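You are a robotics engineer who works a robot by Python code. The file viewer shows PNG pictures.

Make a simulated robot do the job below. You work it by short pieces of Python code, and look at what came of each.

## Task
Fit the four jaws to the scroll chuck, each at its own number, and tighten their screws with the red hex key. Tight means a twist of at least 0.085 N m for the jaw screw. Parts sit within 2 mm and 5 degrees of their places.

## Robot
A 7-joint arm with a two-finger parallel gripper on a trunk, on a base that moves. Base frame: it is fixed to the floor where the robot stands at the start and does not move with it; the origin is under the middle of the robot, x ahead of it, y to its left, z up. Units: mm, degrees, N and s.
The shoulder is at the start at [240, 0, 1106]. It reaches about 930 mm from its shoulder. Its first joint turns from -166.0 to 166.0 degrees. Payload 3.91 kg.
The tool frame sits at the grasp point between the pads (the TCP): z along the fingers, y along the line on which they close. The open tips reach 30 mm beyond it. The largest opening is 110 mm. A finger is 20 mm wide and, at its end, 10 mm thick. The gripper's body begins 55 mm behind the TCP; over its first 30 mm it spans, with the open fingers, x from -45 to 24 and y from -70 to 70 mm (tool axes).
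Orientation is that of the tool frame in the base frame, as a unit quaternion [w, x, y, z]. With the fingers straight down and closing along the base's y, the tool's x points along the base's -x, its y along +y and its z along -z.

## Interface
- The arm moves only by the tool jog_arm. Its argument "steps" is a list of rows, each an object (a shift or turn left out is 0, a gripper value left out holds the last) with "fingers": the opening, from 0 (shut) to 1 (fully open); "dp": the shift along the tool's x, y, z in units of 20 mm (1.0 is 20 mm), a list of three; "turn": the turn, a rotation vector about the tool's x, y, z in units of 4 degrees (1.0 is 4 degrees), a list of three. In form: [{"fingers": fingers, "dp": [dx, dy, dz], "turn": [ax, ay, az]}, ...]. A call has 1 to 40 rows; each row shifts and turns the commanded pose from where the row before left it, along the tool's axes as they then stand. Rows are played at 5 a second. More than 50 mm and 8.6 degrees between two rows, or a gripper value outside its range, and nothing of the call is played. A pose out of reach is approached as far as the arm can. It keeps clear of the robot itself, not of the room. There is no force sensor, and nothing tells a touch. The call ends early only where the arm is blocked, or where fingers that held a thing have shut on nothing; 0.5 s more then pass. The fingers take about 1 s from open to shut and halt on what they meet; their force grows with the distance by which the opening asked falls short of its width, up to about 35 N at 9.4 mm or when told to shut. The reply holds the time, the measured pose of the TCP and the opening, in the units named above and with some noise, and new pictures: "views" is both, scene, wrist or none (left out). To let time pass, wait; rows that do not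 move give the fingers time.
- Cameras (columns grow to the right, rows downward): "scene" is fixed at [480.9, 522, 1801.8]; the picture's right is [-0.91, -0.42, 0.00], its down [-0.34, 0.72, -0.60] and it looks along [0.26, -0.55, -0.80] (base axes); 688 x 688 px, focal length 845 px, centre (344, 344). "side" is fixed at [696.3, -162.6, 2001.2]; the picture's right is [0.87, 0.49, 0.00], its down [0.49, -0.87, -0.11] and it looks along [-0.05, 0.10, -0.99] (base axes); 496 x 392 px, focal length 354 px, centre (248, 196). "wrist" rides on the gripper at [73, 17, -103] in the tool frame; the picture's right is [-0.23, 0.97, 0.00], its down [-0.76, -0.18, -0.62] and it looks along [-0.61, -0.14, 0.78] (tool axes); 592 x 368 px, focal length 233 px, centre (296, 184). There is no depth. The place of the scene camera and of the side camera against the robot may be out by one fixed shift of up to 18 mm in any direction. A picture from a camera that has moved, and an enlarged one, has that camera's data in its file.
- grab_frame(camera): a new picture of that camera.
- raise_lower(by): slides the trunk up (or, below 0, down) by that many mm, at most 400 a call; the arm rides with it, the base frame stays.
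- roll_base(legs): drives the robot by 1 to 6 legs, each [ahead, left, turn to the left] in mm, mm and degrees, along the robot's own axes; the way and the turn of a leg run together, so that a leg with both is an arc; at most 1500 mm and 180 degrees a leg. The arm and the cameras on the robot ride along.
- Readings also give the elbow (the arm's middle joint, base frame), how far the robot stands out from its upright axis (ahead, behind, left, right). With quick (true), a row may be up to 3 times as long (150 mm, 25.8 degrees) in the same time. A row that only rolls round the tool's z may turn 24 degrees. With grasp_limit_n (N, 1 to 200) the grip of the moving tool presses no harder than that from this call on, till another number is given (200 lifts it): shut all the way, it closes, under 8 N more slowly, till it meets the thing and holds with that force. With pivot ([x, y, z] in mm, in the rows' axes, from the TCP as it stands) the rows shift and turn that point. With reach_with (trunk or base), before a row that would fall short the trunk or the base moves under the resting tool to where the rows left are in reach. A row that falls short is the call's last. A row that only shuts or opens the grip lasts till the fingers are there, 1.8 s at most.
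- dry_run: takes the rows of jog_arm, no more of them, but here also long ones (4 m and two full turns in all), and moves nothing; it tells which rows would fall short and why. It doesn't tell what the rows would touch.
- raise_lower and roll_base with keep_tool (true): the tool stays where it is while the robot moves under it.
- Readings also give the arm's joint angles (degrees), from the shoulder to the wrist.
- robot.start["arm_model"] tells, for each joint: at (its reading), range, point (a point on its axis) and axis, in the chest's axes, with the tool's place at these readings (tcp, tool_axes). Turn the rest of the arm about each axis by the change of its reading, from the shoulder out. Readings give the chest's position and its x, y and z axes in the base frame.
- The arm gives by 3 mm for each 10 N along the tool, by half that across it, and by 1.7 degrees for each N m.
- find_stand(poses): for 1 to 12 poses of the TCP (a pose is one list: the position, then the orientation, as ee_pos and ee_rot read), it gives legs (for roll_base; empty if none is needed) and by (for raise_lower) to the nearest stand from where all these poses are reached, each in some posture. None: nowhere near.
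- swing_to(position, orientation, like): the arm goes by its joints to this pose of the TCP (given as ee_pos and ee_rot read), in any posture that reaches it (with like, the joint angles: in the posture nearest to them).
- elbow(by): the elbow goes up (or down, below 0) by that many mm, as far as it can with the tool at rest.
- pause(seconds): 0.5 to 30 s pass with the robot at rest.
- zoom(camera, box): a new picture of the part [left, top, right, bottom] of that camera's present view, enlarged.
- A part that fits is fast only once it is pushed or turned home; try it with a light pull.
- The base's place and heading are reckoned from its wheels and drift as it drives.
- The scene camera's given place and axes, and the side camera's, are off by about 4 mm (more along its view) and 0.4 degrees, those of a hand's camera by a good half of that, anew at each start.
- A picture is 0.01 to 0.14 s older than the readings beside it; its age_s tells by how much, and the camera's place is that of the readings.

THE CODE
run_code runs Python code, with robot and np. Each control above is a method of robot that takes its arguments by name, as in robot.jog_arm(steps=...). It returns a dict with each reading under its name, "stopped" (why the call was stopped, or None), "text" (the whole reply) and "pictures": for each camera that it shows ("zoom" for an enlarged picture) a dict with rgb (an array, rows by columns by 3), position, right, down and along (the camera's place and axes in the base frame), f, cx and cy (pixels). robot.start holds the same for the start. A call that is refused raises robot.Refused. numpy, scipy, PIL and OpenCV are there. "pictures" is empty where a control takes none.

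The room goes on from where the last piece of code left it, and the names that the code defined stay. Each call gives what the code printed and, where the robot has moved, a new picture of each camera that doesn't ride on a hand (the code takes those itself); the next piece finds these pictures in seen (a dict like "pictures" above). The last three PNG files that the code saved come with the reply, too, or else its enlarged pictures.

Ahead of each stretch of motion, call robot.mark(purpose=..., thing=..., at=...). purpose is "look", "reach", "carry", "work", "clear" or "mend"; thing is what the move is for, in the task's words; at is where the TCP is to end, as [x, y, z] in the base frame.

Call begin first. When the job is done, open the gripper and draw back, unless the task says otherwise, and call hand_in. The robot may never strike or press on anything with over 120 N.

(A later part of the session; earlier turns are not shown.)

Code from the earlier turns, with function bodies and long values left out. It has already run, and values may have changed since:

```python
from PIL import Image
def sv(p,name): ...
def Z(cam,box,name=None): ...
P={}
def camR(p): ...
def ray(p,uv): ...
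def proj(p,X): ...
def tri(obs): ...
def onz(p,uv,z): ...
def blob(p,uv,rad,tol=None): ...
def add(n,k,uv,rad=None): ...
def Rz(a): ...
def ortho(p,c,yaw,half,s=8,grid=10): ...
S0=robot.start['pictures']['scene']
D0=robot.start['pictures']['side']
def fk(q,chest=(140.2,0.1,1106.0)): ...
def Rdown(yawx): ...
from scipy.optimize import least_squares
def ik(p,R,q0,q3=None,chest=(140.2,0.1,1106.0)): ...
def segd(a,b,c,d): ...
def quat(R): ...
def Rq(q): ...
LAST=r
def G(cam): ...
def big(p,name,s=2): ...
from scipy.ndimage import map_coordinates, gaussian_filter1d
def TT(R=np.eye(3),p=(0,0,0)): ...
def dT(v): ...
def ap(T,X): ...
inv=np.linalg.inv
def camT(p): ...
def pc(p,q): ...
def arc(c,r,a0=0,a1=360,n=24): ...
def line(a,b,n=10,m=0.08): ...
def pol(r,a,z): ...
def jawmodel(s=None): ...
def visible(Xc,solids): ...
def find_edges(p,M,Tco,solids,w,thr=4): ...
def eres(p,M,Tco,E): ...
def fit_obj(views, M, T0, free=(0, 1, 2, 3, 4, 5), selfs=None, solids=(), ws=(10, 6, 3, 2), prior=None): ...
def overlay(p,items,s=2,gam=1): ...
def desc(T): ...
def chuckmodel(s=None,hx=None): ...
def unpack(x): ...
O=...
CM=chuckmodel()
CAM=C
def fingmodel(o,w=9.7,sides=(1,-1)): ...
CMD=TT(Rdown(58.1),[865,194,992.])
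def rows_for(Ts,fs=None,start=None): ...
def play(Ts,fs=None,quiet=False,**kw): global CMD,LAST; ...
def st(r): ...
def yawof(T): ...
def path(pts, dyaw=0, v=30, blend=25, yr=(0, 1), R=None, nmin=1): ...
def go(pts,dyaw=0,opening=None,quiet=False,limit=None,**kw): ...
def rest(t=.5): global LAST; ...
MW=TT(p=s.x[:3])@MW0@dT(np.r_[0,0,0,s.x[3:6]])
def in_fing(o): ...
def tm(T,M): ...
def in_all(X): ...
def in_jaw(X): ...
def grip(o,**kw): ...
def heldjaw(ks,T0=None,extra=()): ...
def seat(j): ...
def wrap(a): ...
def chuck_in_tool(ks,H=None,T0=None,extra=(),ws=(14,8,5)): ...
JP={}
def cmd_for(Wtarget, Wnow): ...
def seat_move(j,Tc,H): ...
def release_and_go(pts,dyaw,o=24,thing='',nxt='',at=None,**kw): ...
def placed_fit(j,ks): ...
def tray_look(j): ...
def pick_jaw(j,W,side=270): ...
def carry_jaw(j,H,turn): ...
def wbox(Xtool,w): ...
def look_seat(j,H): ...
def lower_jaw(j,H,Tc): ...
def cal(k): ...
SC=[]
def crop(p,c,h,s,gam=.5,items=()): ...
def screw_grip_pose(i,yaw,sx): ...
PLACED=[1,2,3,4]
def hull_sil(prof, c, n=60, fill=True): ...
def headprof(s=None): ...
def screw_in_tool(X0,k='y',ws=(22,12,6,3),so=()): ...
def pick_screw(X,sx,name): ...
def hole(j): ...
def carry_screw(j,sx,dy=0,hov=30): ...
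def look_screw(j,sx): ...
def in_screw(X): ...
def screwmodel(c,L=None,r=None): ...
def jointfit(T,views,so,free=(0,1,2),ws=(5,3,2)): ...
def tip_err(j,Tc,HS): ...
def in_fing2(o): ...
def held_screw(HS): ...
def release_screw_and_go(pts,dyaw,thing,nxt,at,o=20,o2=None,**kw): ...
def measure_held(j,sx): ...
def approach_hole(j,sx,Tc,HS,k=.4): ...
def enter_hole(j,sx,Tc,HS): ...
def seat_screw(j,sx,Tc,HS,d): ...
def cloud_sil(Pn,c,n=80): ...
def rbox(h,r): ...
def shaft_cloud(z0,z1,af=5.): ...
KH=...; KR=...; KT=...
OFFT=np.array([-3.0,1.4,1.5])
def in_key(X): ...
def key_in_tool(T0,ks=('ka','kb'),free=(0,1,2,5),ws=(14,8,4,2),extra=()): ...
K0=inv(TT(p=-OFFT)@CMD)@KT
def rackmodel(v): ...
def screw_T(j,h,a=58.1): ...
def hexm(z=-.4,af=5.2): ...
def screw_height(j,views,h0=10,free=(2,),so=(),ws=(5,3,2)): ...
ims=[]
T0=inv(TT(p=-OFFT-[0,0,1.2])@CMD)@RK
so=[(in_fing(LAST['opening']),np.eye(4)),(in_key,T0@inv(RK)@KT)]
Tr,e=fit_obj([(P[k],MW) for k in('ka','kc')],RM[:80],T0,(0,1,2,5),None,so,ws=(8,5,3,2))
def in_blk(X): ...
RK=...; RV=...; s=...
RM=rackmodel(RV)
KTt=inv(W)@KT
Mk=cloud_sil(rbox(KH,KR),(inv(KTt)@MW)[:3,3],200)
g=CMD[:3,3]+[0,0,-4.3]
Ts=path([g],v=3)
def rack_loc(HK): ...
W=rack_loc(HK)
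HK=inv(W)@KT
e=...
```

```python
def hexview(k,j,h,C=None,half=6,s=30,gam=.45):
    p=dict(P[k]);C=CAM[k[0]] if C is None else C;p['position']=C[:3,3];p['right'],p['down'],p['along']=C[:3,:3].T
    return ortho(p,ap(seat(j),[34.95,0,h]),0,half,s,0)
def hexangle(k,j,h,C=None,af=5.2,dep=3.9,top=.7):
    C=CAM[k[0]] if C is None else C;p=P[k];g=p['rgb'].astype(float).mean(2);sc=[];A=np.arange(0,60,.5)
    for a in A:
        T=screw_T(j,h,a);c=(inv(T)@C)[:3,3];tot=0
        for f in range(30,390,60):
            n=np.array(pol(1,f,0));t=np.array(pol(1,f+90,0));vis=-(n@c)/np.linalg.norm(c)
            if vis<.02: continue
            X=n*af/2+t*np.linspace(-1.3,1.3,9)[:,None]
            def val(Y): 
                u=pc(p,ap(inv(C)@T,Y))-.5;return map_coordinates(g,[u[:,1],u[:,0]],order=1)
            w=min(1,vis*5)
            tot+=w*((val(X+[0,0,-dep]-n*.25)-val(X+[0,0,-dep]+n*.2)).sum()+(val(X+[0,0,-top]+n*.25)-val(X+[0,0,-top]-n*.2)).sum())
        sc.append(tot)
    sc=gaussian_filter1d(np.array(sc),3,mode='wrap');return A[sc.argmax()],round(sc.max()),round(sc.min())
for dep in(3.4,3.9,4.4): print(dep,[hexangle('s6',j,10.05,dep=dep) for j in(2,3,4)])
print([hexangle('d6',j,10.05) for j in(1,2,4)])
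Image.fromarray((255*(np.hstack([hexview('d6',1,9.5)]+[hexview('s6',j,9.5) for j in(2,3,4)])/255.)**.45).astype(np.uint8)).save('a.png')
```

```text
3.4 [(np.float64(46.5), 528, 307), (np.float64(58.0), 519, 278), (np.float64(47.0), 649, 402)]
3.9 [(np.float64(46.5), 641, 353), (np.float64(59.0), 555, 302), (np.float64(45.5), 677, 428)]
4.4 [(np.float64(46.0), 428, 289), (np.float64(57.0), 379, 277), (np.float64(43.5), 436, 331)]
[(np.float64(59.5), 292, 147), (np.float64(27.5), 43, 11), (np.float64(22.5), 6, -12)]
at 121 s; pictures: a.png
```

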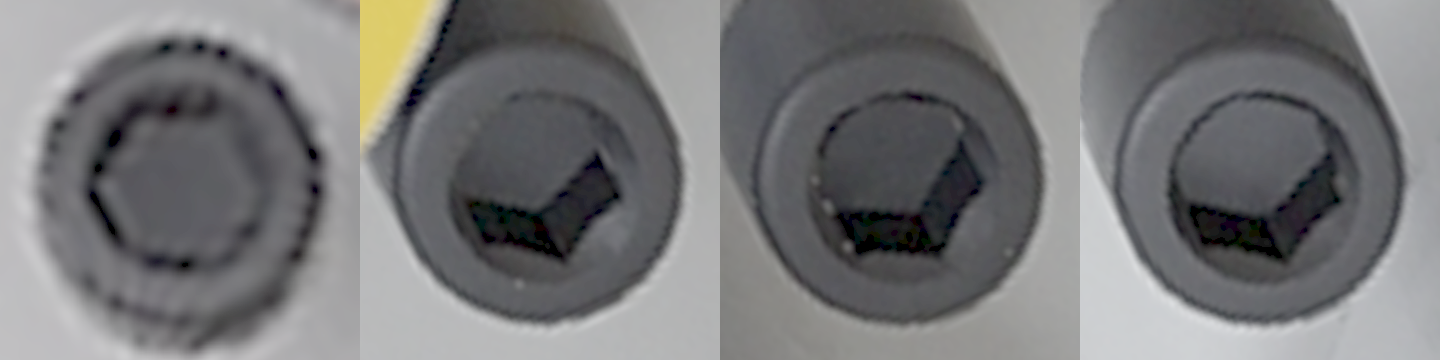

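```python
HEX={1:58.5,2:46.5,3:58.5,4:46.};HT={j:10.05 for j in PLACED};KL=90.5
def head(j): return ap(seat(j),[34.95,0,HT[j]])
pe=head(1)+[0,0,KL]+OFFT;p0=CMD[:3,3].copy()
robot.mark(purpose='carry',thing='red hex key',at=list(pe-[0,0,3.5]))
Ts=path([np.r_[p0[:2],1066],np.r_[pe[:2],1070],pe+[0,0,13]],298.5-148.1,v=26,blend=45,yr=(.16,.97))
t=robot.dry_run(steps=rows_for(Ts))['text'];print(len(Ts),t);assert 'every row' in t
play(Ts);print(LAST['text'])
def look_key(j,scene=True,ws=(14,8,5)):
    Wn=TT(p=-OFFT)@CMD;c=ap(inv(Wn)@O[0],[0,0,10])
    P['xa']=Z('wrist',wbox(c,215));P['xb']=Z('wrist',wbox([0,0,KL],99));P['xc']=Z('wrist',wbox(c,150))
    Tc,M=chuck_in_tool(('xa','xb','xc'),extra=[(in_key,HK)]+[(lambda X:(np.hypot(X[...,0],X[...,1])<5.4)&(X[...,2]<.5)&(X[...,2]>-11),inv(Wn)@screw_T(i,HT[i])) for i in PLACED],ws=ws)
    if scene:
        u=pc(S0,ap(inv(CAM['s']),head(j)));P['s8']=Z('scene',[int(u[0])-57,int(u[1])-70,int(u[0])+58,int(u[1])+45])
        u=pc(D0,ap(inv(CAM['d']),head(j)));P['d9']=Z('side',[int(u[0])-41,int(u[1])-33,int(u[0])+41,int(u[1])+32])
    return O[0]@inv(Tc),M
def visible(Xc,solids):
    t=np.r_[np.arange(.8,30,.6),np.arange(30,175,1.5)];n=np.linalg.norm(Xc,axis=1)
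    u=Xc/n[:,None];S=Xc[:,None]-u[:,None]*np.minimum(t[None,:],n[:,None]-5)[...,None]
    v=np.ones(len(Xc),bool)
    for fn,T in solids: v&=~fn(ap(inv(T),S)).any(1)
    return v
W,M=look_key(1)
Image.fromarray(overlay(P['xb'],[ap(inv(W@MW)@O[0],M[:,:3])[len(CM):]],2,.6)).save('a.png');sv(P['s8'],'b.png');sv(P['d9'],'c.png')
```

```text
29 every row is in reach
t 127.1 cmd [ 687.51   33.58 1049.89] ee-cmd [-0.01  0.12 -0.79] fk-cmd [-0.44 -1.32 -1.25] drot [-0.06 -0.1  -0.09] open 14.7 q [-62.5, 110.1, 81.2, 109.6, -111.8, -91.1, -167.2] chest 1104.5
time: 127.1
ee_pos: [687.5, 33.7, 1049.1]
ee_rot: [0.0, 0.859, -0.512, 0.001]
opening: 14.7
joint angles: [-62.5, 110.1, 81.2, 109.6, -111.8, -91.1, -167.2]
elbow: [424.2, 280.3, 1228.6]
joints allow a turn about the tool's z of: [340.0, -10.0]
trunk travel left (down, up): [-621.0, 62.0]
robot x, y, heading: [-0.8, -3.4, -0.1]
stands out: [748.0, 340.0, 357.0, 340.0]
chest position: [139.5, -0.5, 1104.5]
chest axes: [[1.0, 0.0, -0.0001], [0.0, 1.0, 0.0], [0.0001, 0.0, 1.0]]
tool in world p=[ 690.73   31.9  1048.45] yaw=298.41 ztilt=[0.03 0.14] (768, 0.15, 753) cmd-world [-3.22  1.68  1.45] 0.09
at 127 s; pictures: scene, side, a.png, b.png, c.png
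```

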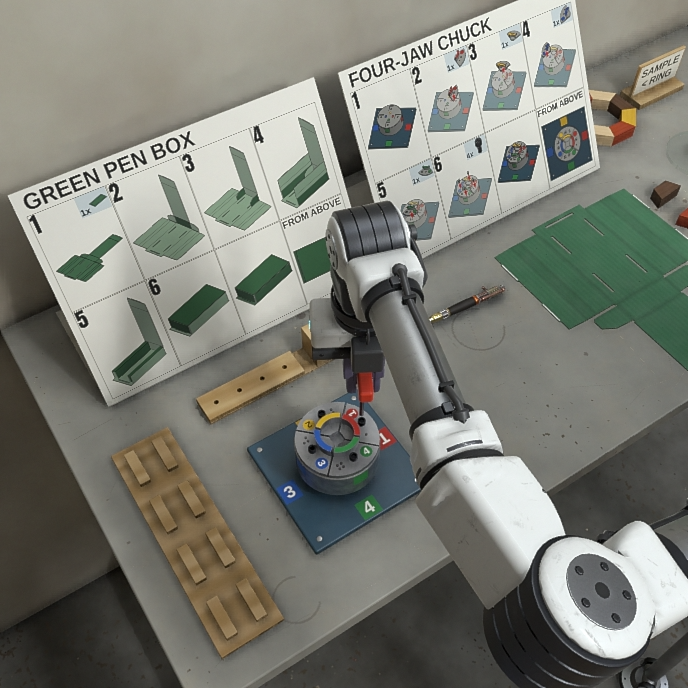

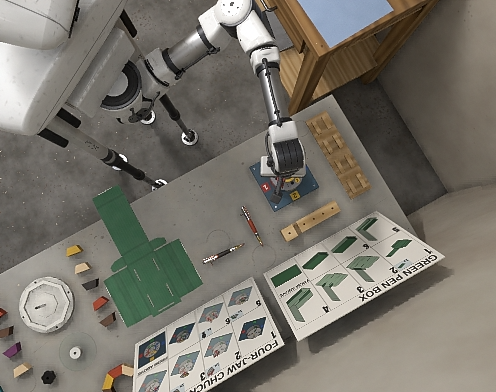

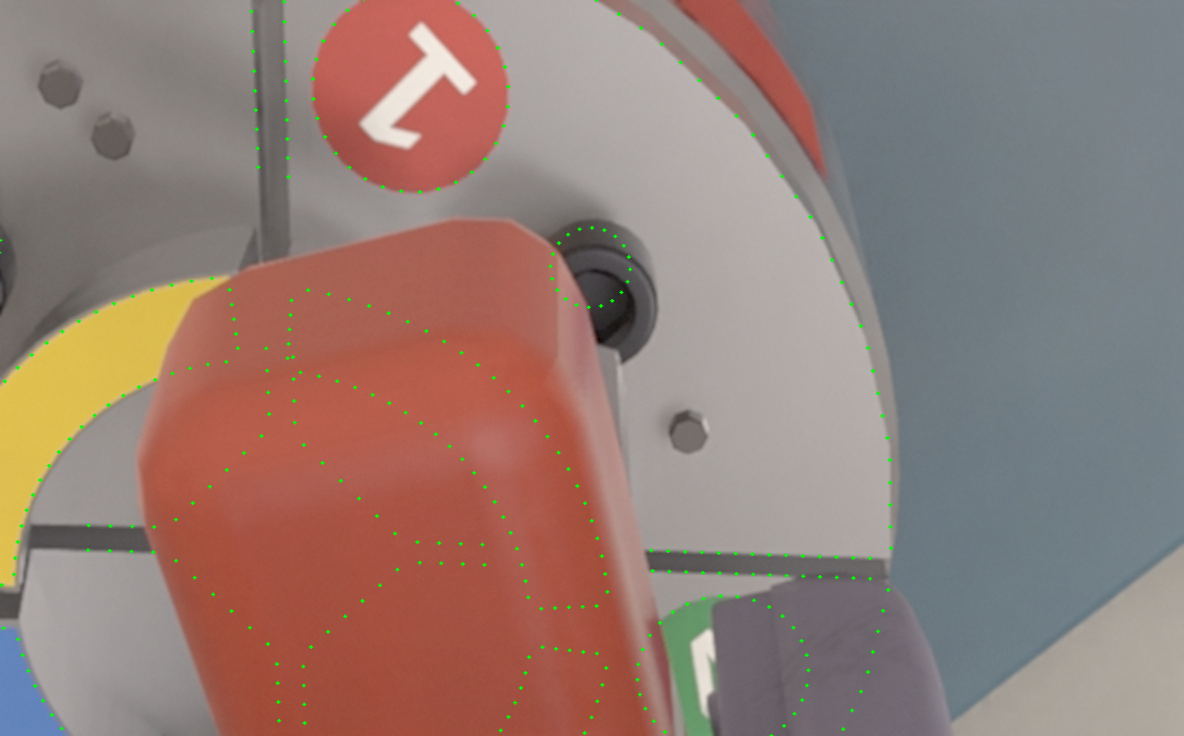

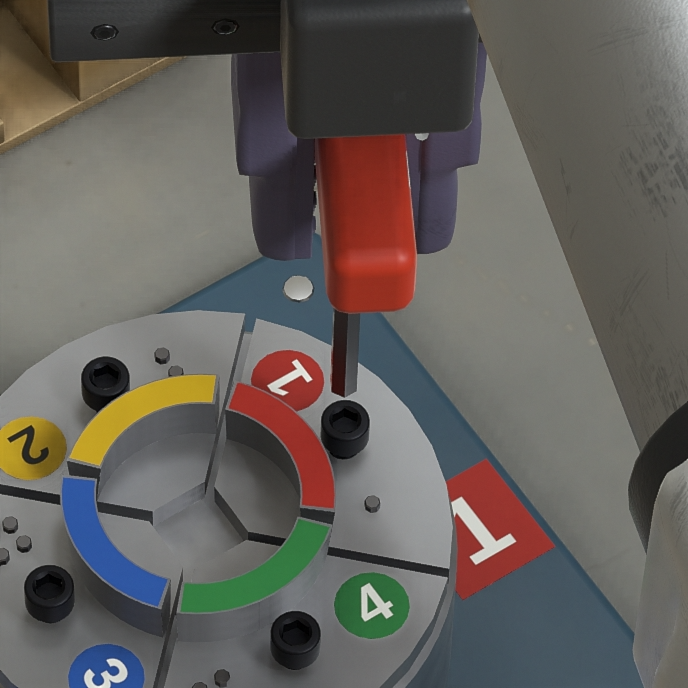

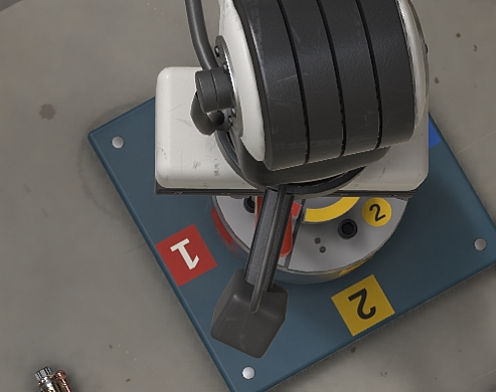

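```python
def tipmodel(c,n=90):
    M=cloud_sil(np.vstack([shaft_cloud(0.3,14,4.95),shaft_cloud(0,0,4.5)]),c,n);return M[M[:,2]<12.5]
def fit_tip(W,TP,use_scene=True,free=(0,1,2),ws=(8,4,2),show=True):
    views=[(P['xb'],MW)]+([(P['s8'],inv(W)@CAM['s'])] if use_scene else []);free=list(free);T=TP.copy()
    so=[(in_key,HK),(in_fing2(LAST['opening']),np.eye(4))]
    for w in ws:
        Ms=[tipmodel((inv(T)@C)[:3,3],200 if i==0 else 90) for i,(p,C) in enumerate(views)]
        Es=[find_edges(p,M,inv(C)@T,[((lambda X:np.linalg.norm(np.maximum(np.abs(X)-(KH-KR),0),axis=-1)<KR+.1),inv(C)@HK),(so[1][0],inv(C))],w,thr=2.5) for (p,C),M in zip(views,Ms)]
        def mk(x): v=np.zeros(6);v[free]=x;return T@dT(v)
        s=least_squares(lambda x:np.concatenate([eres(p,M,inv(C)@mk(x),E) for (p,C),M,E in zip(views,Ms,Es)]+[.05*x]),np.zeros(len(free)),loss='soft_l1',f_scale=.4);T=mk(s.x)
    print('tip in tool',T[:3,3],[len(E[0]) for E in Es],round(float(np.median(np.abs(s.fun))),2))
    if show: showtip(W,T)
    return T
def showtip(W,T,name='a.png'):
    views=[(P['xb'],MW),(P['s8'],inv(W)@CAM['s'])]
    Image.fromarray(np.hstack([crop(p,pc(p,ap(inv(C)@T,[0,0,0])),60,5,.5,[ap(inv(C)@T,tipmodel((inv(T)@C)[:3,3],50)[:,:3])]) for p,C in views])).save(name)
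TP=fit_tip(W,TT(Rdown(0),[0,0,90.5]))
print('screw1',screw_height(1,[(P['s8'],CAM['s'])]),hexangle('s8',1,10.05,dep=3.7));print('tip-head',ap(W,TP[:3,3])-head(1))
for j in PLACED: JP[j]=placed_fit(j,('s8',))
```

```text
tip in tool [-0.15 -0.32 91.04] [56, 61] 0.16
screw1 (array([34.95,  0.  , 10.02]), (59, 0.22, 55)) (np.float64(59.5), 731, 408)
tip-head [ 0.48  0.23 12.51]
placed 1 p=[-0.31  0.01  0.  ] yaw=359.99 ztilt=[0. 0.] hole [34.69  0.01  0.  ] (169, 0.16, 166)
placed 2 p=[ 0.2  -0.43  0.  ] yaw=0.48 ztilt=[0. 0.] hole [35.2  -0.14  0.  ] (148, 0.16, 148)
placed 3 p=[-0.28 -0.33  0.  ] yaw=0.18 ztilt=[0. 0.] hole [34.72 -0.22  0.  ] (106, 0.13, 104)
placed 4 p=[-0.31  0.06  0.  ] yaw=359.95 ztilt=[0. 0.] hole [34.69  0.03  0.  ] (136, 0.06, 132)
at 127 s; pictures: a.png
```

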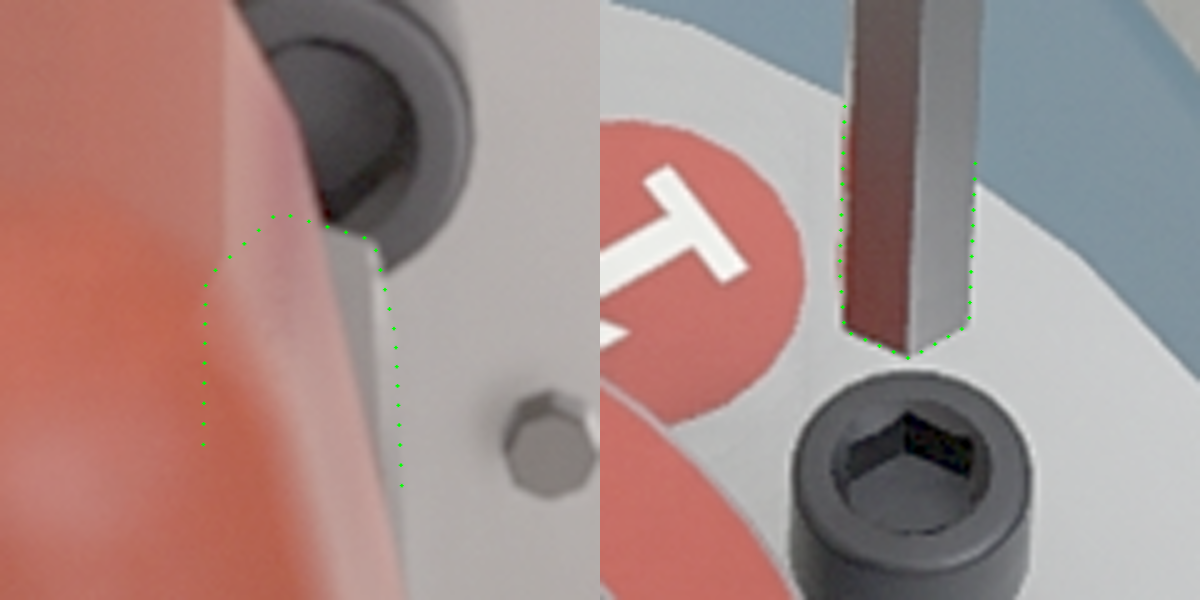

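```python
KL=91.04
def kerr(j,W):
    d=ap(W,TP[:3,3])-head(j);print('tip-head',d);return d
d=kerr(1,W);pe=CMD[:3,3]-d
go([pe+[0,0,8],pe+[0,0,2.2]],.6,v=4,blend=2);W,M=look_key(1);d=kerr(1,W)
def insert(j,W,depth=4.4):
    d=kerr(j,W);assert np.linalg.norm(d[:2])<1.0
    pe=CMD[:3,3]-d*[.85,.85,1];R1=CMD[:3,:3].copy();h=d[2]
    play([TT(R1,pe+[0,0,z]) for z in (h-.5,h*.3,-1,-2.7,-depth)]);W,M=look_key(j);kerr(j,W);showtip(W,TP);return W
W=insert(1,W)
```

```text
tip-head [ 0.48  0.23 12.51]
t 128.2 cmd [ 687.04   33.36 1039.58] ee-cmd [ 0.86 -0.96 -1.88] fk-cmd [ 0.3  -0.46 -0.92] drot [ 0.1  -0.06 -0.18] open 14.7 q [-62.6, 110.0, 82.6, 110.3, -111.1, -89.7, -167.8] chest 1105.3
tool in world p=[ 690.97   31.96 1037.77] yaw=298.97 ztilt=[-0.01  0.19] (693, 0.15, 680) cmd-world [-3.93  1.4   1.81] 0.13
tip-head [0.64 0.36 1.84]
tip-head [0.64 0.36 1.84]
t 129.5 cmd [ 686.49   33.05 1033.34] ee-cmd [ 0.51 -0.15 -0.84] fk-cmd [ 0.27 -0.27 -0.36] drot [ 0.    0.   -0.18] open 14.7 q [-62.7, 109.5, 83.0, 110.8, -110.5, -89.2, -168.1] chest 1105.3
tool in world p=[ 690.1    31.78 1032.26] yaw=298.94 ztilt=[0.08 0.07] (687, 0.16, 667) cmd-world [-3.61  1.27  1.08] 0.16
tip-head [-0.08 -0.01 -3.67]
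at 129 s; pictures: scene, side, a.png
```

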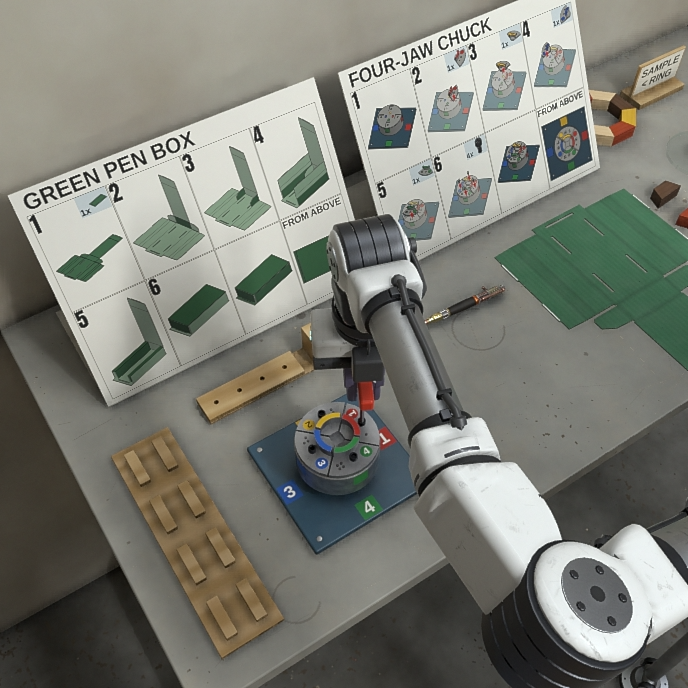

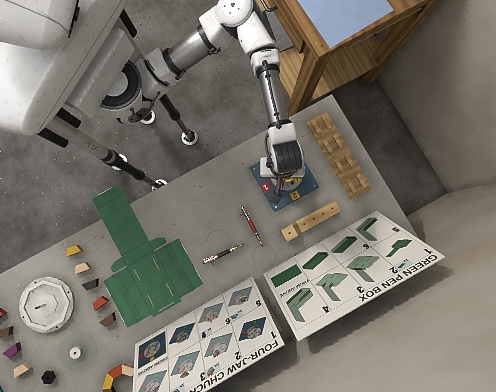

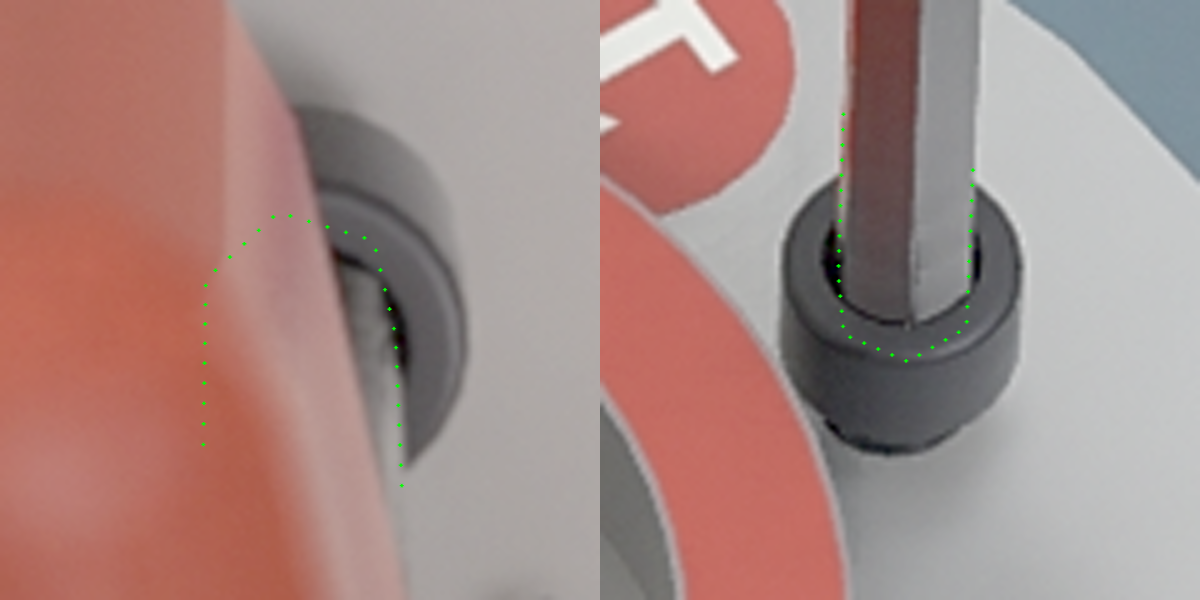

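```python
def roll(deg,dz=0,step=20,shift=(0,0),**kw):
    # clockwise (tightening) for deg>0; first a small shift (preload), then pure rolls
    T=CMD.copy();Ts=[]
    if dz or any(shift): T[:3,3]+=[shift[0],shift[1],dz];Ts.append(T.copy())
    n=int(np.ceil(abs(deg)/step))+1;w=np.ones(n);w[0]=w[-1]=.5;a=np.cumsum(w)/w.sum()*deg
    Ts+=[TT(Rz(-x)@T[:3,:3],T[:3,3]) for x in a];return play(Ts,**kw)
_rf=rows_for
def rows_for(Ts,fs=None,start=None):
    rows=_rf(Ts,fs,start)
    for r in rows:
        for k in('dp','turn'): r[k]=[0. if abs(v)<1e-7 else v for v in r[k]]
    return rows
robot.mark(purpose='work',thing='jaw screw 1',at=list(CMD[:3,3]))
sh=(CMD[:3,:3]@np.r_[TP[:2,3],0])[:2]*.7
roll(120,-1.0,15,tuple(sh),grasp_limit_n=15)
def key_solids(W): return [(in_key,W@HK),(in_fing2(LAST['opening']),W),(lambda X:(np.hypot(X[...,0],X[...,1])<3.4)&(X[...,2]>0)&(X[...,2]<95),W@TP)]
def check(j):
    W,M=look_key(j);so=key_solids(W)
    a=screw_height(j,[(P['s8'],CAM['s'])],HT[j],so=so,ws=(6,3,2));b=screw_height(j,[(P['xb'],W@MW)],HT[j],so=so,ws=(6,3,2));print('height scene',round(a[0][2],2),a[1],'wrist',round(b[0][2],2),b[1],'tip above plate',round(ap(inv(seat(j))@W,TP[:3,3])[2],2))
    kerr(j,W);showtip(W,TP);return W,a[0][2],b[0][2]
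P['kref']=P['xb']
W,a,b=check(1)
```

```text
t 131.8 cmd [ 686.63   33.25 1032.34] ee-cmd [-0.43  0.85  0.46] fk-cmd [-0.92  0.61 -0.38] drot [-0.12 -0.34 -0.02] open 15.2 q [-61.0, 99.2, 76.4, 111.0, -103.4, -98.9, -51.1] chest 1105.6
tool in world p=[ 689.61   32.71 1031.88] yaw=179.12 ztilt=[ 0.49 -0.15] (1023, 0.16, 1004) cmd-world [-2.98  0.54  0.46] -0.02
height scene 9.48 (43, 0.35, 36) wrist 9.62 (24, 0.39, 24) tip above plate 6.0
tip-head [ 0.03 -0.03 -4.05]
at 132 s; pictures: scene, side, a.png
```

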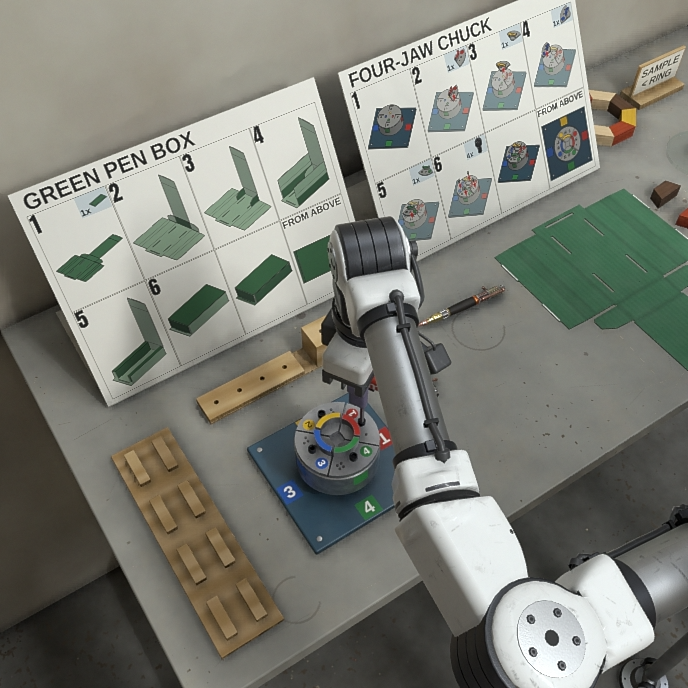

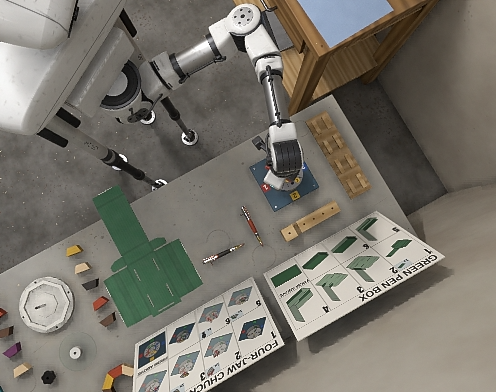

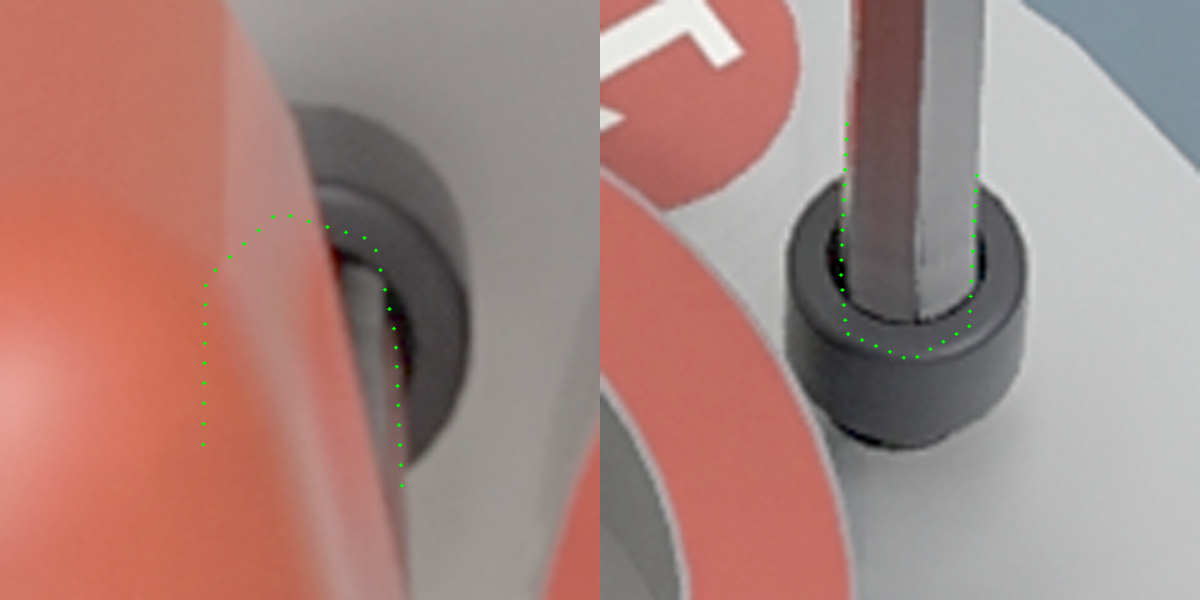

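```python
HT[1]=9.55
print(robot.dry_run(steps=[{'dp':[0,0,.004],'turn':[0,0,5]}])['text'])
roll(195,-.8,20)
HT[1]=8.8;W,a,b=check(1)
```

```text
every row is in reach
t 134.6 cmd [ 686.63   33.25 1031.54] ee-cmd [0.67 0.45 0.66] fk-cmd [-0.5  -0.29  0.18] drot [-0.26 -0.2  -0.54] open 15.2 q [-60.9, 99.6, 76.7, 110.8, -103.9, -98.6, 144.4] chest 1105.3
tool in world p=[ 690.32   32.48 1031.35] yaw=343.75 ztilt=[-0.01 -0.22] (998, 0.12, 990) cmd-world [-3.69  0.78  0.19] 0.35
height scene 9.0 (42, 0.3, 41) wrist 9.18 (25, 0.1, 25) tip above plate 5.47
tip-head [-0.26  0.29 -3.33]
at 135 s; pictures: scene, side, a.png
```

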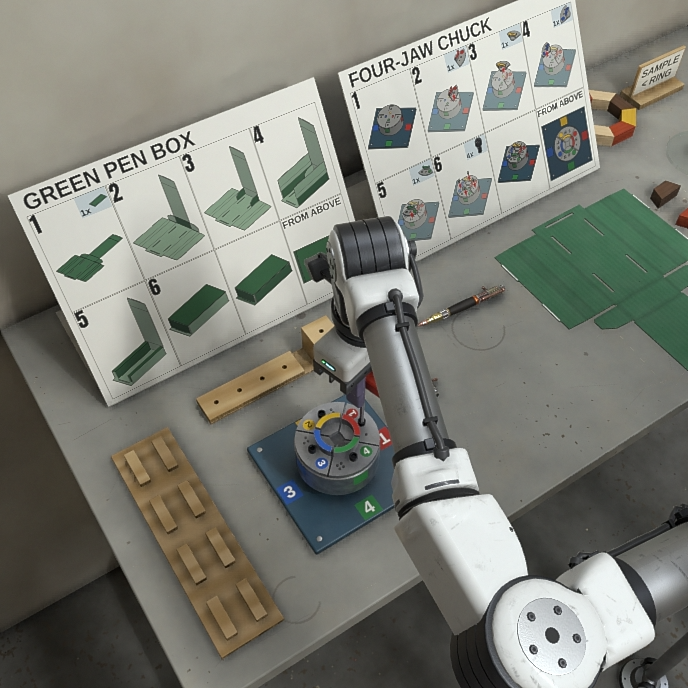

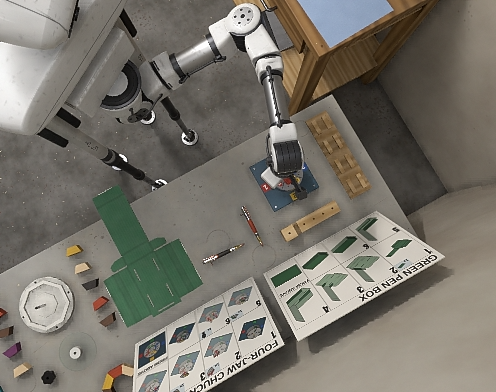

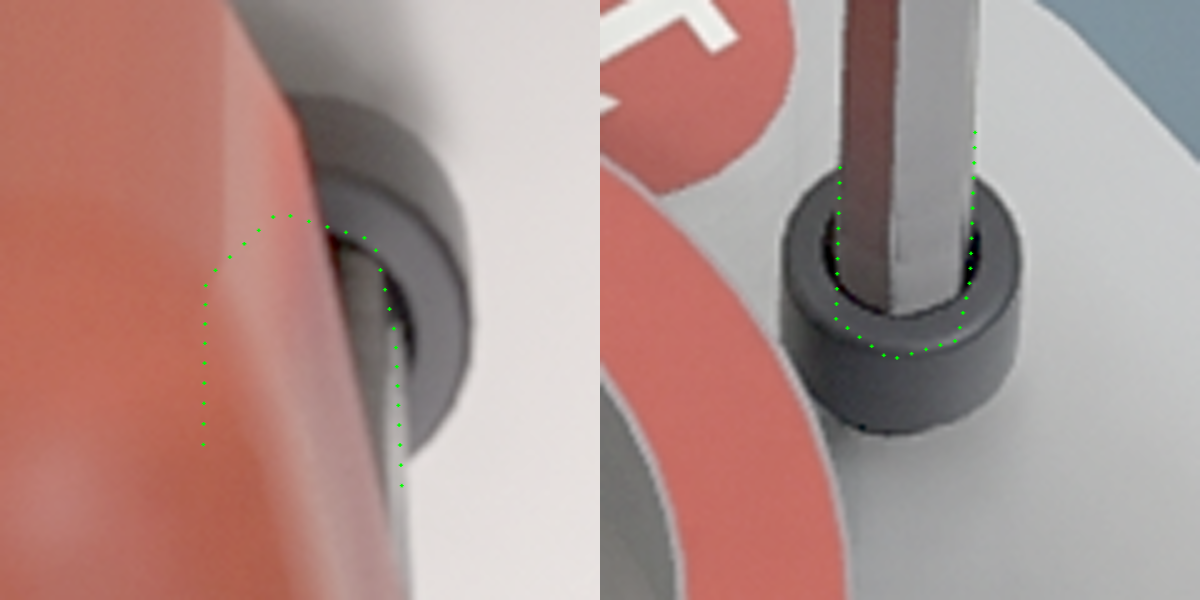

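```python
HT[1]=9.15;TURN={1:315,2:0,3:0,4:0}
def rewind(j,W,deg=302):
    d=ap(W,TP[:3,3])-head(j);up=(head(j)[2]+KL+2.6+OFFT[2])-CMD[2,3];T=CMD.copy()
    # stand so that the tip is over the socket at the new yaw
    sh=-(Rz(deg)@CMD[:3,:3]@np.r_[TP[:2,3],0])*.7
    Ts=[TT(Rz(1.)@T[:3,:3],T[:3,3]+[0,0,up*.45]),TT(Rz(2.)@T[:3,:3],T[:3,3]+[0,0,up*.9]),TT(Rz(6.)@T[:3,:3],T[:3,3]+sh+[0,0,up])]
    n=14;w=np.ones(n);w[0]=.7;w[-1]=.5;a=6+np.cumsum(w)/w.sum()*(deg-6)
    Ts+=[TT(Rz(x)@T[:3,:3],Ts[2][:3,3]) for x in a];play(Ts);W,M=look_key(j);kerr(j,W);return W
W=rewind(1,W);T_=fit_tip(W,TP)
```

```text
t 138.3 cmd [ 686.45   33.09 1039.13] ee-cmd [ 0.55 -0.49 -1.13] fk-cmd [1.32 0.06 0.66] drot [ 0.07  0.09 -0.25] open 15.2 q [-62.7, 110.9, 83.2, 110.3, -111.8, -88.9, -154.6] chest 1106.5
tool in world p=[ 690.25   31.46 1036.77] yaw=286.01 ztilt=[-0.01  0.31] (639, 0.15, 619) cmd-world [-3.8   1.63  2.36] 0.09
tip-head [-0.02  0.    1.74]
tip in tool [ 0.26 -0.09 91.01] [66, 62] 0.3
at 138 s; pictures: scene, side, a.png
```

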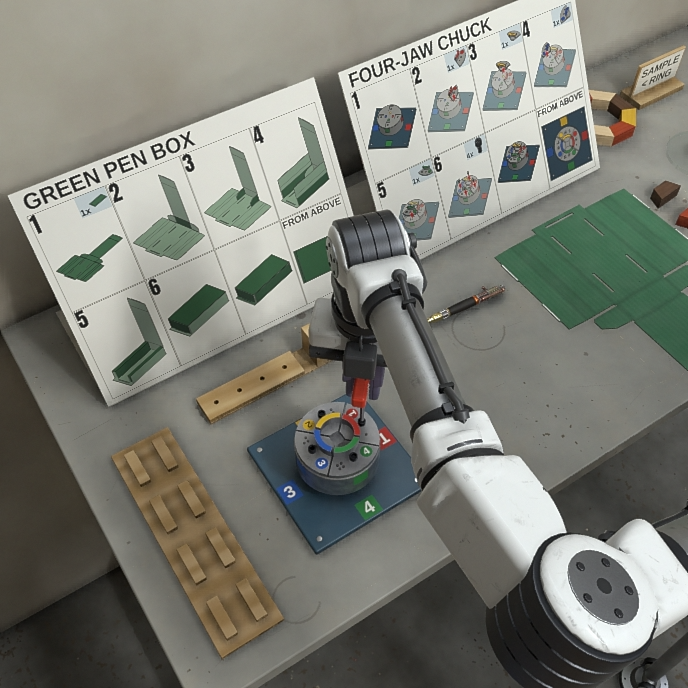

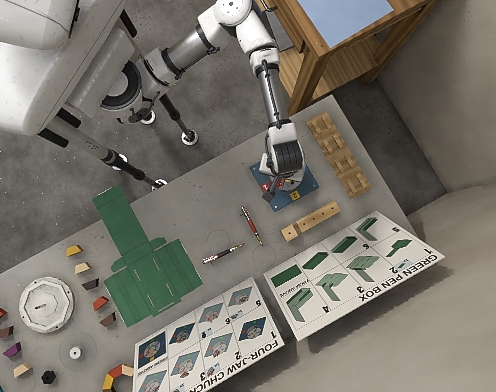

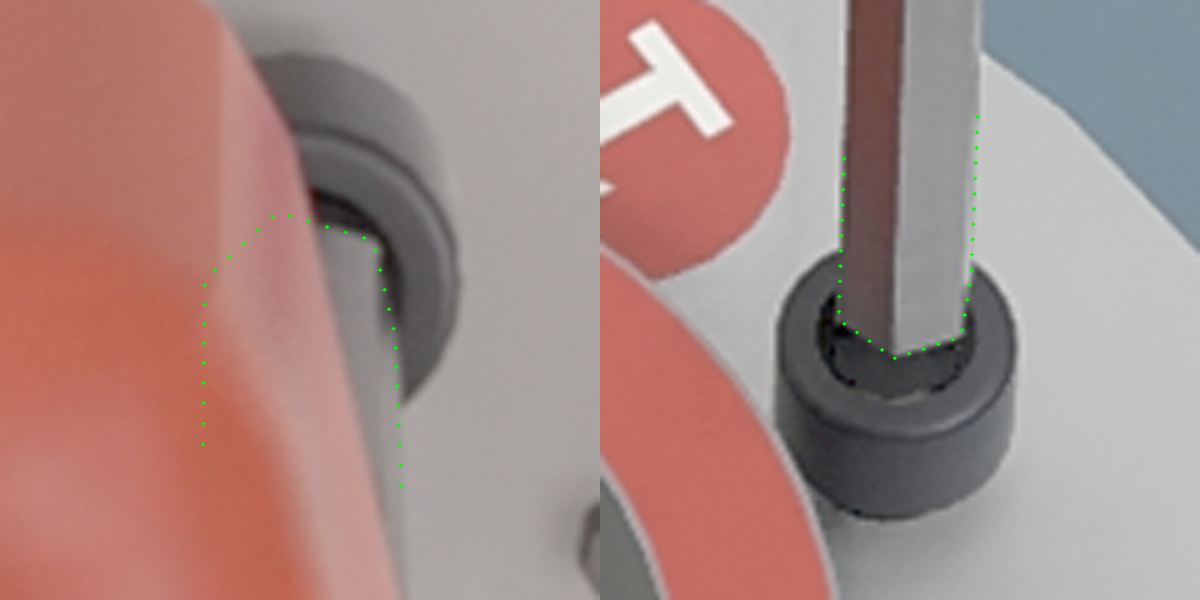

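```python
TP=T_;W=insert(1,W,4.6);assert kerr(1,W)[2]<-3.0
def stroke(j,deg=302,step=21):
    T=CMD.copy();n=int(np.ceil(abs(deg)/step))+1;w=np.ones(n);w[0]=w[-1]=.5;a=np.cumsum(w)/w.sum()*deg
    sh=(CMD[:3,:3]@np.r_[TP[:2,3],0])*.7
    try: play([TT(Rz(-x)@T[:3,:3],T[:3,3]+sh*min(1,x/60)+[0,0,-x/360]) for x in a])
    except robot.Refused as e:
        print('refused',e);roll(deg,-deg/360,step,tuple(sh[:2]))
    TURN[j]+=deg-2;HT[j]-=(deg-2)/360
stroke(1);W,a,b=check(1)
```

```text
tip-head [-0.12 -0.45  1.78]
t 139.6 cmd [ 686.55   33.48 1032.76] ee-cmd [ 0.85 -0.58 -0.06] fk-cmd [ 0.34  0.59 -0.95] drot [ 0.09 -0.07 -0.41] open 15.2 q [-62.8, 110.9, 84.1, 110.8, -111.5, -87.9, -154.4] chest 1105.3
tool in world p=[ 690.24   31.9  1031.19] yaw=285.82 ztilt=[0.04 0.31] (632, 0.15, 610) cmd-world [-3.69  1.58  1.57] 0.28
tip-head [-0.05 -0.02 -3.81]
tip-head [-0.05 -0.02 -3.81]
t 143.2 cmd [ 686.66   33.32 1031.92] ee-cmd [ 1.54  0.48 -1.22] fk-cmd [ 0.69  1.35 -0.54] drot [-0.13 -0.1  -0.2 ] open 15.2 q [-61.0, 99.6, 76.8, 110.8, -103.8, -98.5, 144.0] chest 1105.6
tool in world p=[ 690.33   32.48 1030.59] yaw=344.23 ztilt=[ 0.02 -0.08] (994, 0.13, 989) cmd-world [-3.67  0.84  1.33] -0.13
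height scene 8.34 (41, 0.19, 40) wrist 8.33 (25, 0.06, 25) tip above plate 4.75
tip-head [ 0.12  0.18 -3.57]
at 143 s; pictures: scene, side, a.png
```

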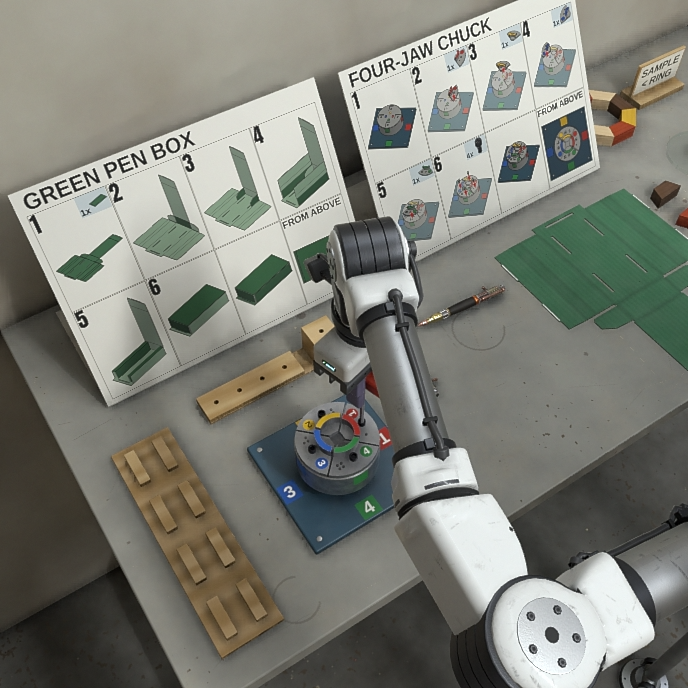

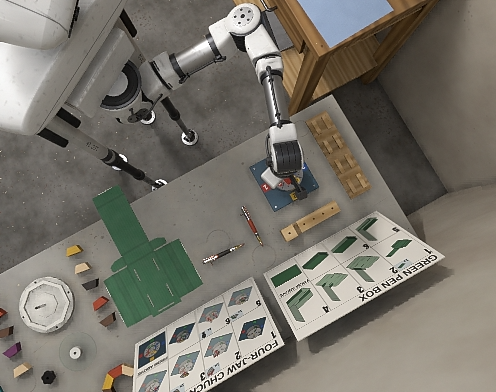

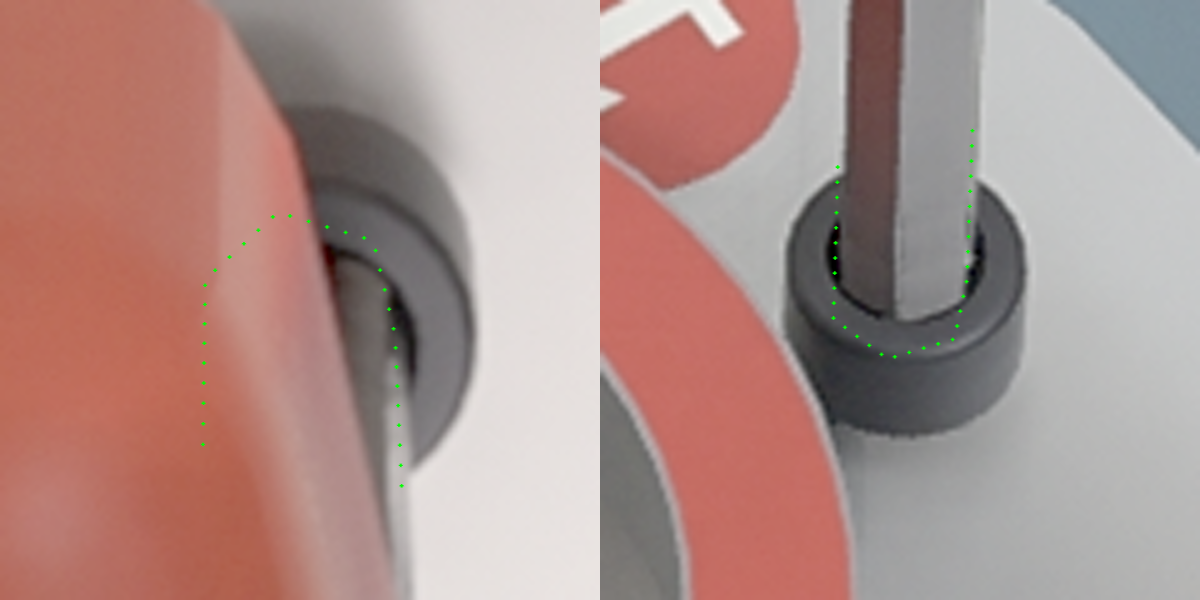

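```python
def cycle(j,W,deg=302):
    global TP
    W=rewind(j,W);T_=fit_tip(W,TP,show=False)
    if np.linalg.norm(T_[:3,3]-TP[:3,3])<.8: TP=T_
    else: showtip(W,T_);raise RuntimeError('tip moved')
    if np.linalg.norm(kerr(j,W)[:2])>=1.0:
        d=kerr(j,W);go([CMD[:3,3]-[.75*d[0],.75*d[1],0]],v=1);W,M=look_key(j)
    W=insert(j,W,4.7);assert kerr(j,W)[2]<-3.0
    if deg: stroke(j,deg);W,a,b=check(j)
    return W
W=cycle(1,W)
```

```text
t 147.0 cmd [ 686.55   33.48 1038.3 ] ee-cmd [ 0.45 -0.38 -2.9 ] fk-cmd [-0.3   0.78 -2.3 ] drot [ 0.    0.   -0.09] open 15.2 q [-62.9, 111.0, 83.6, 110.6, -111.9, -88.4, -154.6] chest 1105.5
tool in world p=[ 689.65   31.94 1035.57] yaw=286.10 ztilt=[-0.04  0.2 ] (652, 0.15, 629) cmd-world [-3.1   1.54  2.73] 0.0
tip-head [-0.76 -0.15  1.41]
tip in tool [ 0.3   0.15 90.91] [70, 61] 0.16
tip-head [-0.97 -0.25  1.51]
tip-head [-0.97 -0.25  1.51]
t 147.5 cmd [ 687.28   33.67 1038.3 ] ee-cmd [ 1.12  0.63 -1.4 ] fk-cmd [ 0.18  1.49 -2.24] drot [ 0.    0.   -0.16] open 15.2 q [-62.9, 110.9, 83.6, 110.4, -111.8, -88.4, -154.3] chest 1105.5
tool in world p=[ 690.48   32.59 1035.5 ] yaw=285.97 ztilt=[0.01 0.12] (648, 0.15, 628) cmd-world [-3.2   1.08  2.8 ] 0.13
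tip-head [-0.07  0.26  1.43]
t 148.8 cmd [ 687.35   33.44 1032.17] ee-cmd [ 0.15  0.36 -1.97] fk-cmd [ 0.09  1.43 -0.54] drot [-0.14 -0.18 -0.32] open 15.2 q [-63.0, 110.5, 83.9, 110.8, -111.3, -87.9, -154.4] chest 1105.5
tool in world p=[ 690.37   32.49 1030.46] yaw=285.89 ztilt=[0.09 0.01] (632, 0.15, 612) cmd-world [-3.02  0.95  1.71] 0.21
tip-head [-0.06 -0.01 -3.61]
tip-head [-0.06 -0.01 -3.61]
t 152.3 cmd [ 687.31   33.21 1031.33] ee-cmd [ 0.39  0.19 -1.13] fk-cmd [ 1.38  0.06 -0.82] drot [ 0.03  0.23 -0.08] open 15.2 q [-60.0, 96.6, 75.1, 110.5, -101.9, -101.6, 143.4] chest 1106.5
tool in world p=[ 690.77   32.46 1029.77] yaw=344.17 ztilt=[-0.36 -0.1 ] (988, 0.12, 981) cmd-world [-3.47  0.75  1.56] -0.07
height scene 7.5 (38, 0.2, 38) wrist 7.53 (25, 0.08, 25) tip above plate 4.02
tip-head [-0.06 -0.11 -3.47]
at 152 s; pictures: scene, side, a.png
```

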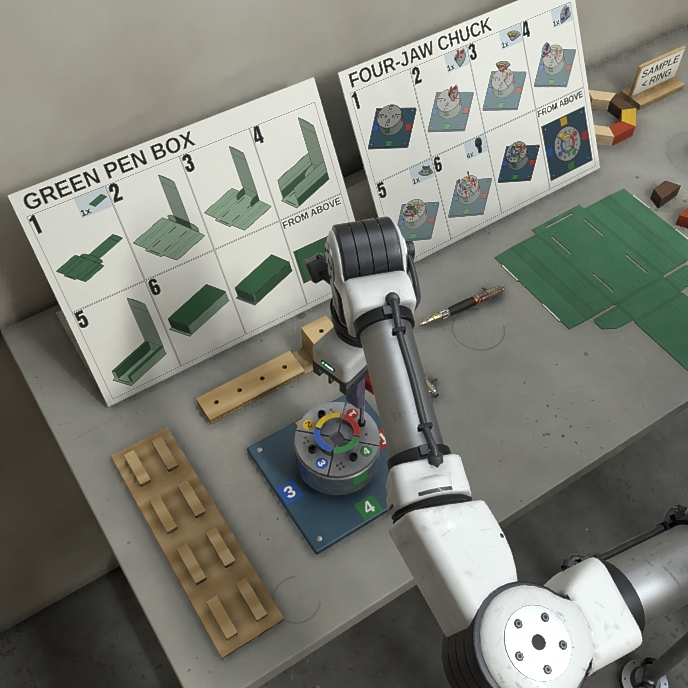

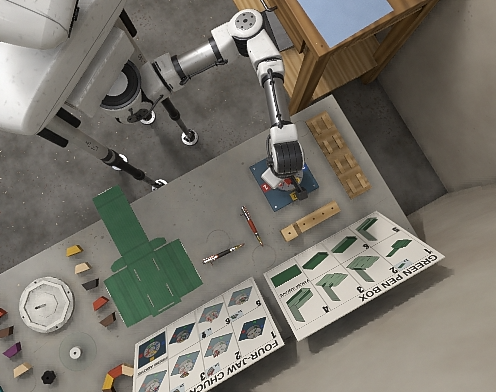

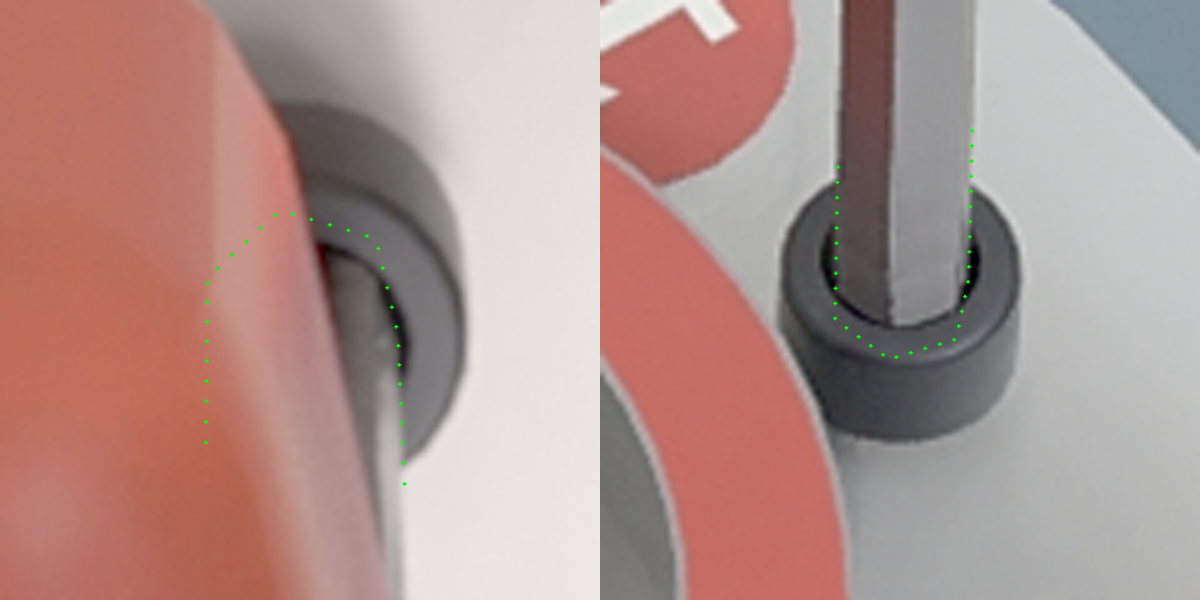

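```python
def twist():
    # left edge of the handle, near its end and near the fingers, in mm; gives the handle's yaw in the grip
    p=Z('wrist',[215,95,385,201]);P['tw']=p;M=cloud_sil(rbox(KH,KR),(inv(HK)@MW)[:3,3],400);Xt=ap(HK,M[:,:3]);M=M[(Xt[:,1]<-4)&(Xt[:,0]<36)&(Xt[:,0]>-8)&(np.abs(M[:,3])>.99)].copy();M[:,6]=1
    E=find_edges(p,M,inv(MW)@HK,[],30,thr=3);im=p['rgb'].astype(float)
    d=np.c_[(E[1][:,0]-p['cx'])/p['f'],(E[1][:,1]-p['cy'])/p['f'],np.ones(len(E[0]))]@MW[:3,:3].T;z=ap(HK,M[E[0],:3])[:,2].mean()
    X=MW[:3,3]+d*((z-MW[2,3])/d[:,2])[:,None]
    s=least_squares(lambda v:v[0]+v[1]*X[:,0]-X[:,1],[-7.6,0],loss='cauchy',f_scale=.05)
    return round(float(np.degrees(s.x[1])),2),round(float(s.x[0]),2),int((np.abs(s.fun)<.1).sum())
print('end of stroke',twist())
W=cycle(1,W,0);print('inserted',twist())
stroke(1,172);W,a,b=check(1);print(twist(),TURN,HT)
```

```text
end of stroke (-0.23, -7.42, 56)
t 156.3 cmd [ 687.35   33.44 1037.47] ee-cmd [ 0.75  1.76 -2.27] fk-cmd [ 1.43 -0.83 -2.09] drot [-0.02  0.16 -0.09] open 15.2 q [-62.6, 111.0, 84.0, 110.4, -111.8, -88.2, -154.5] chest 1106.9
tool in world p=[ 690.96   32.01 1034.34] yaw=285.92 ztilt=[-0.11  0.23] (646, 0.15, 626) cmd-world [-3.62  1.43  3.13] 0.18
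tip-head [ 0.22 -0.14  1.1 ]
tip in tool [ 0.32  0.13 90.99] [59, 58] 0.29
tip-head [ 0.24 -0.16  1.02]
tip-head [ 0.24 -0.16  1.02]
t 157.7 cmd [ 687.14   33.58 1031.74] ee-cmd [ 1.36 -0.38 -1.24] fk-cmd [ 1.76  0.   -0.56] drot [-0.02  0.16 -0.16] open 15.2 q [-62.6, 110.7, 84.4, 110.6, -111.3, -88.0, -154.5] chest 1106.9
tool in world p=[ 690.81   32.08 1029.88] yaw=286.00 ztilt=[-0.18  0.29] (633, 0.15, 612) cmd-world [-3.67  1.5   1.87] 0.1
tip-head [-0.02  0.02 -3.44]
tip-head [-0.02  0.02 -3.44]
inserted (0.03, -7.53, 55)
t 160.1 cmd [ 687.12   33.34 1031.27] ee-cmd [ 0.58  0.36 -0.17] fk-cmd [ 0.98 -0.14 -0.83] drot [-0.19 -0.29 -0.27] open 15.2 q [-60.6, 97.5, 75.6, 111.1, -102.2, -100.2, 13.7] chest 1106.4
tool in world p=[ 690.24   32.37 1029.32] yaw=113.95 ztilt=[ 0.29 -0.23] (1202, 0.15, 1193) cmd-world [-3.13  0.96  1.95] 0.15
height scene 7.03 (39, 0.15, 39) wrist 6.98 (18, 0.11, 17) tip above plate 3.49
tip-head [ 0.18  0.16 -3.52]
(-0.02, -7.53, 51) {1: 1085, 2: 0, 3: 0, 4: 0} {1: 7.011111111111111, 2: 10.05, 3: 10.05, 4: 10.05}
at 160 s; pictures: scene, side, a.png
```

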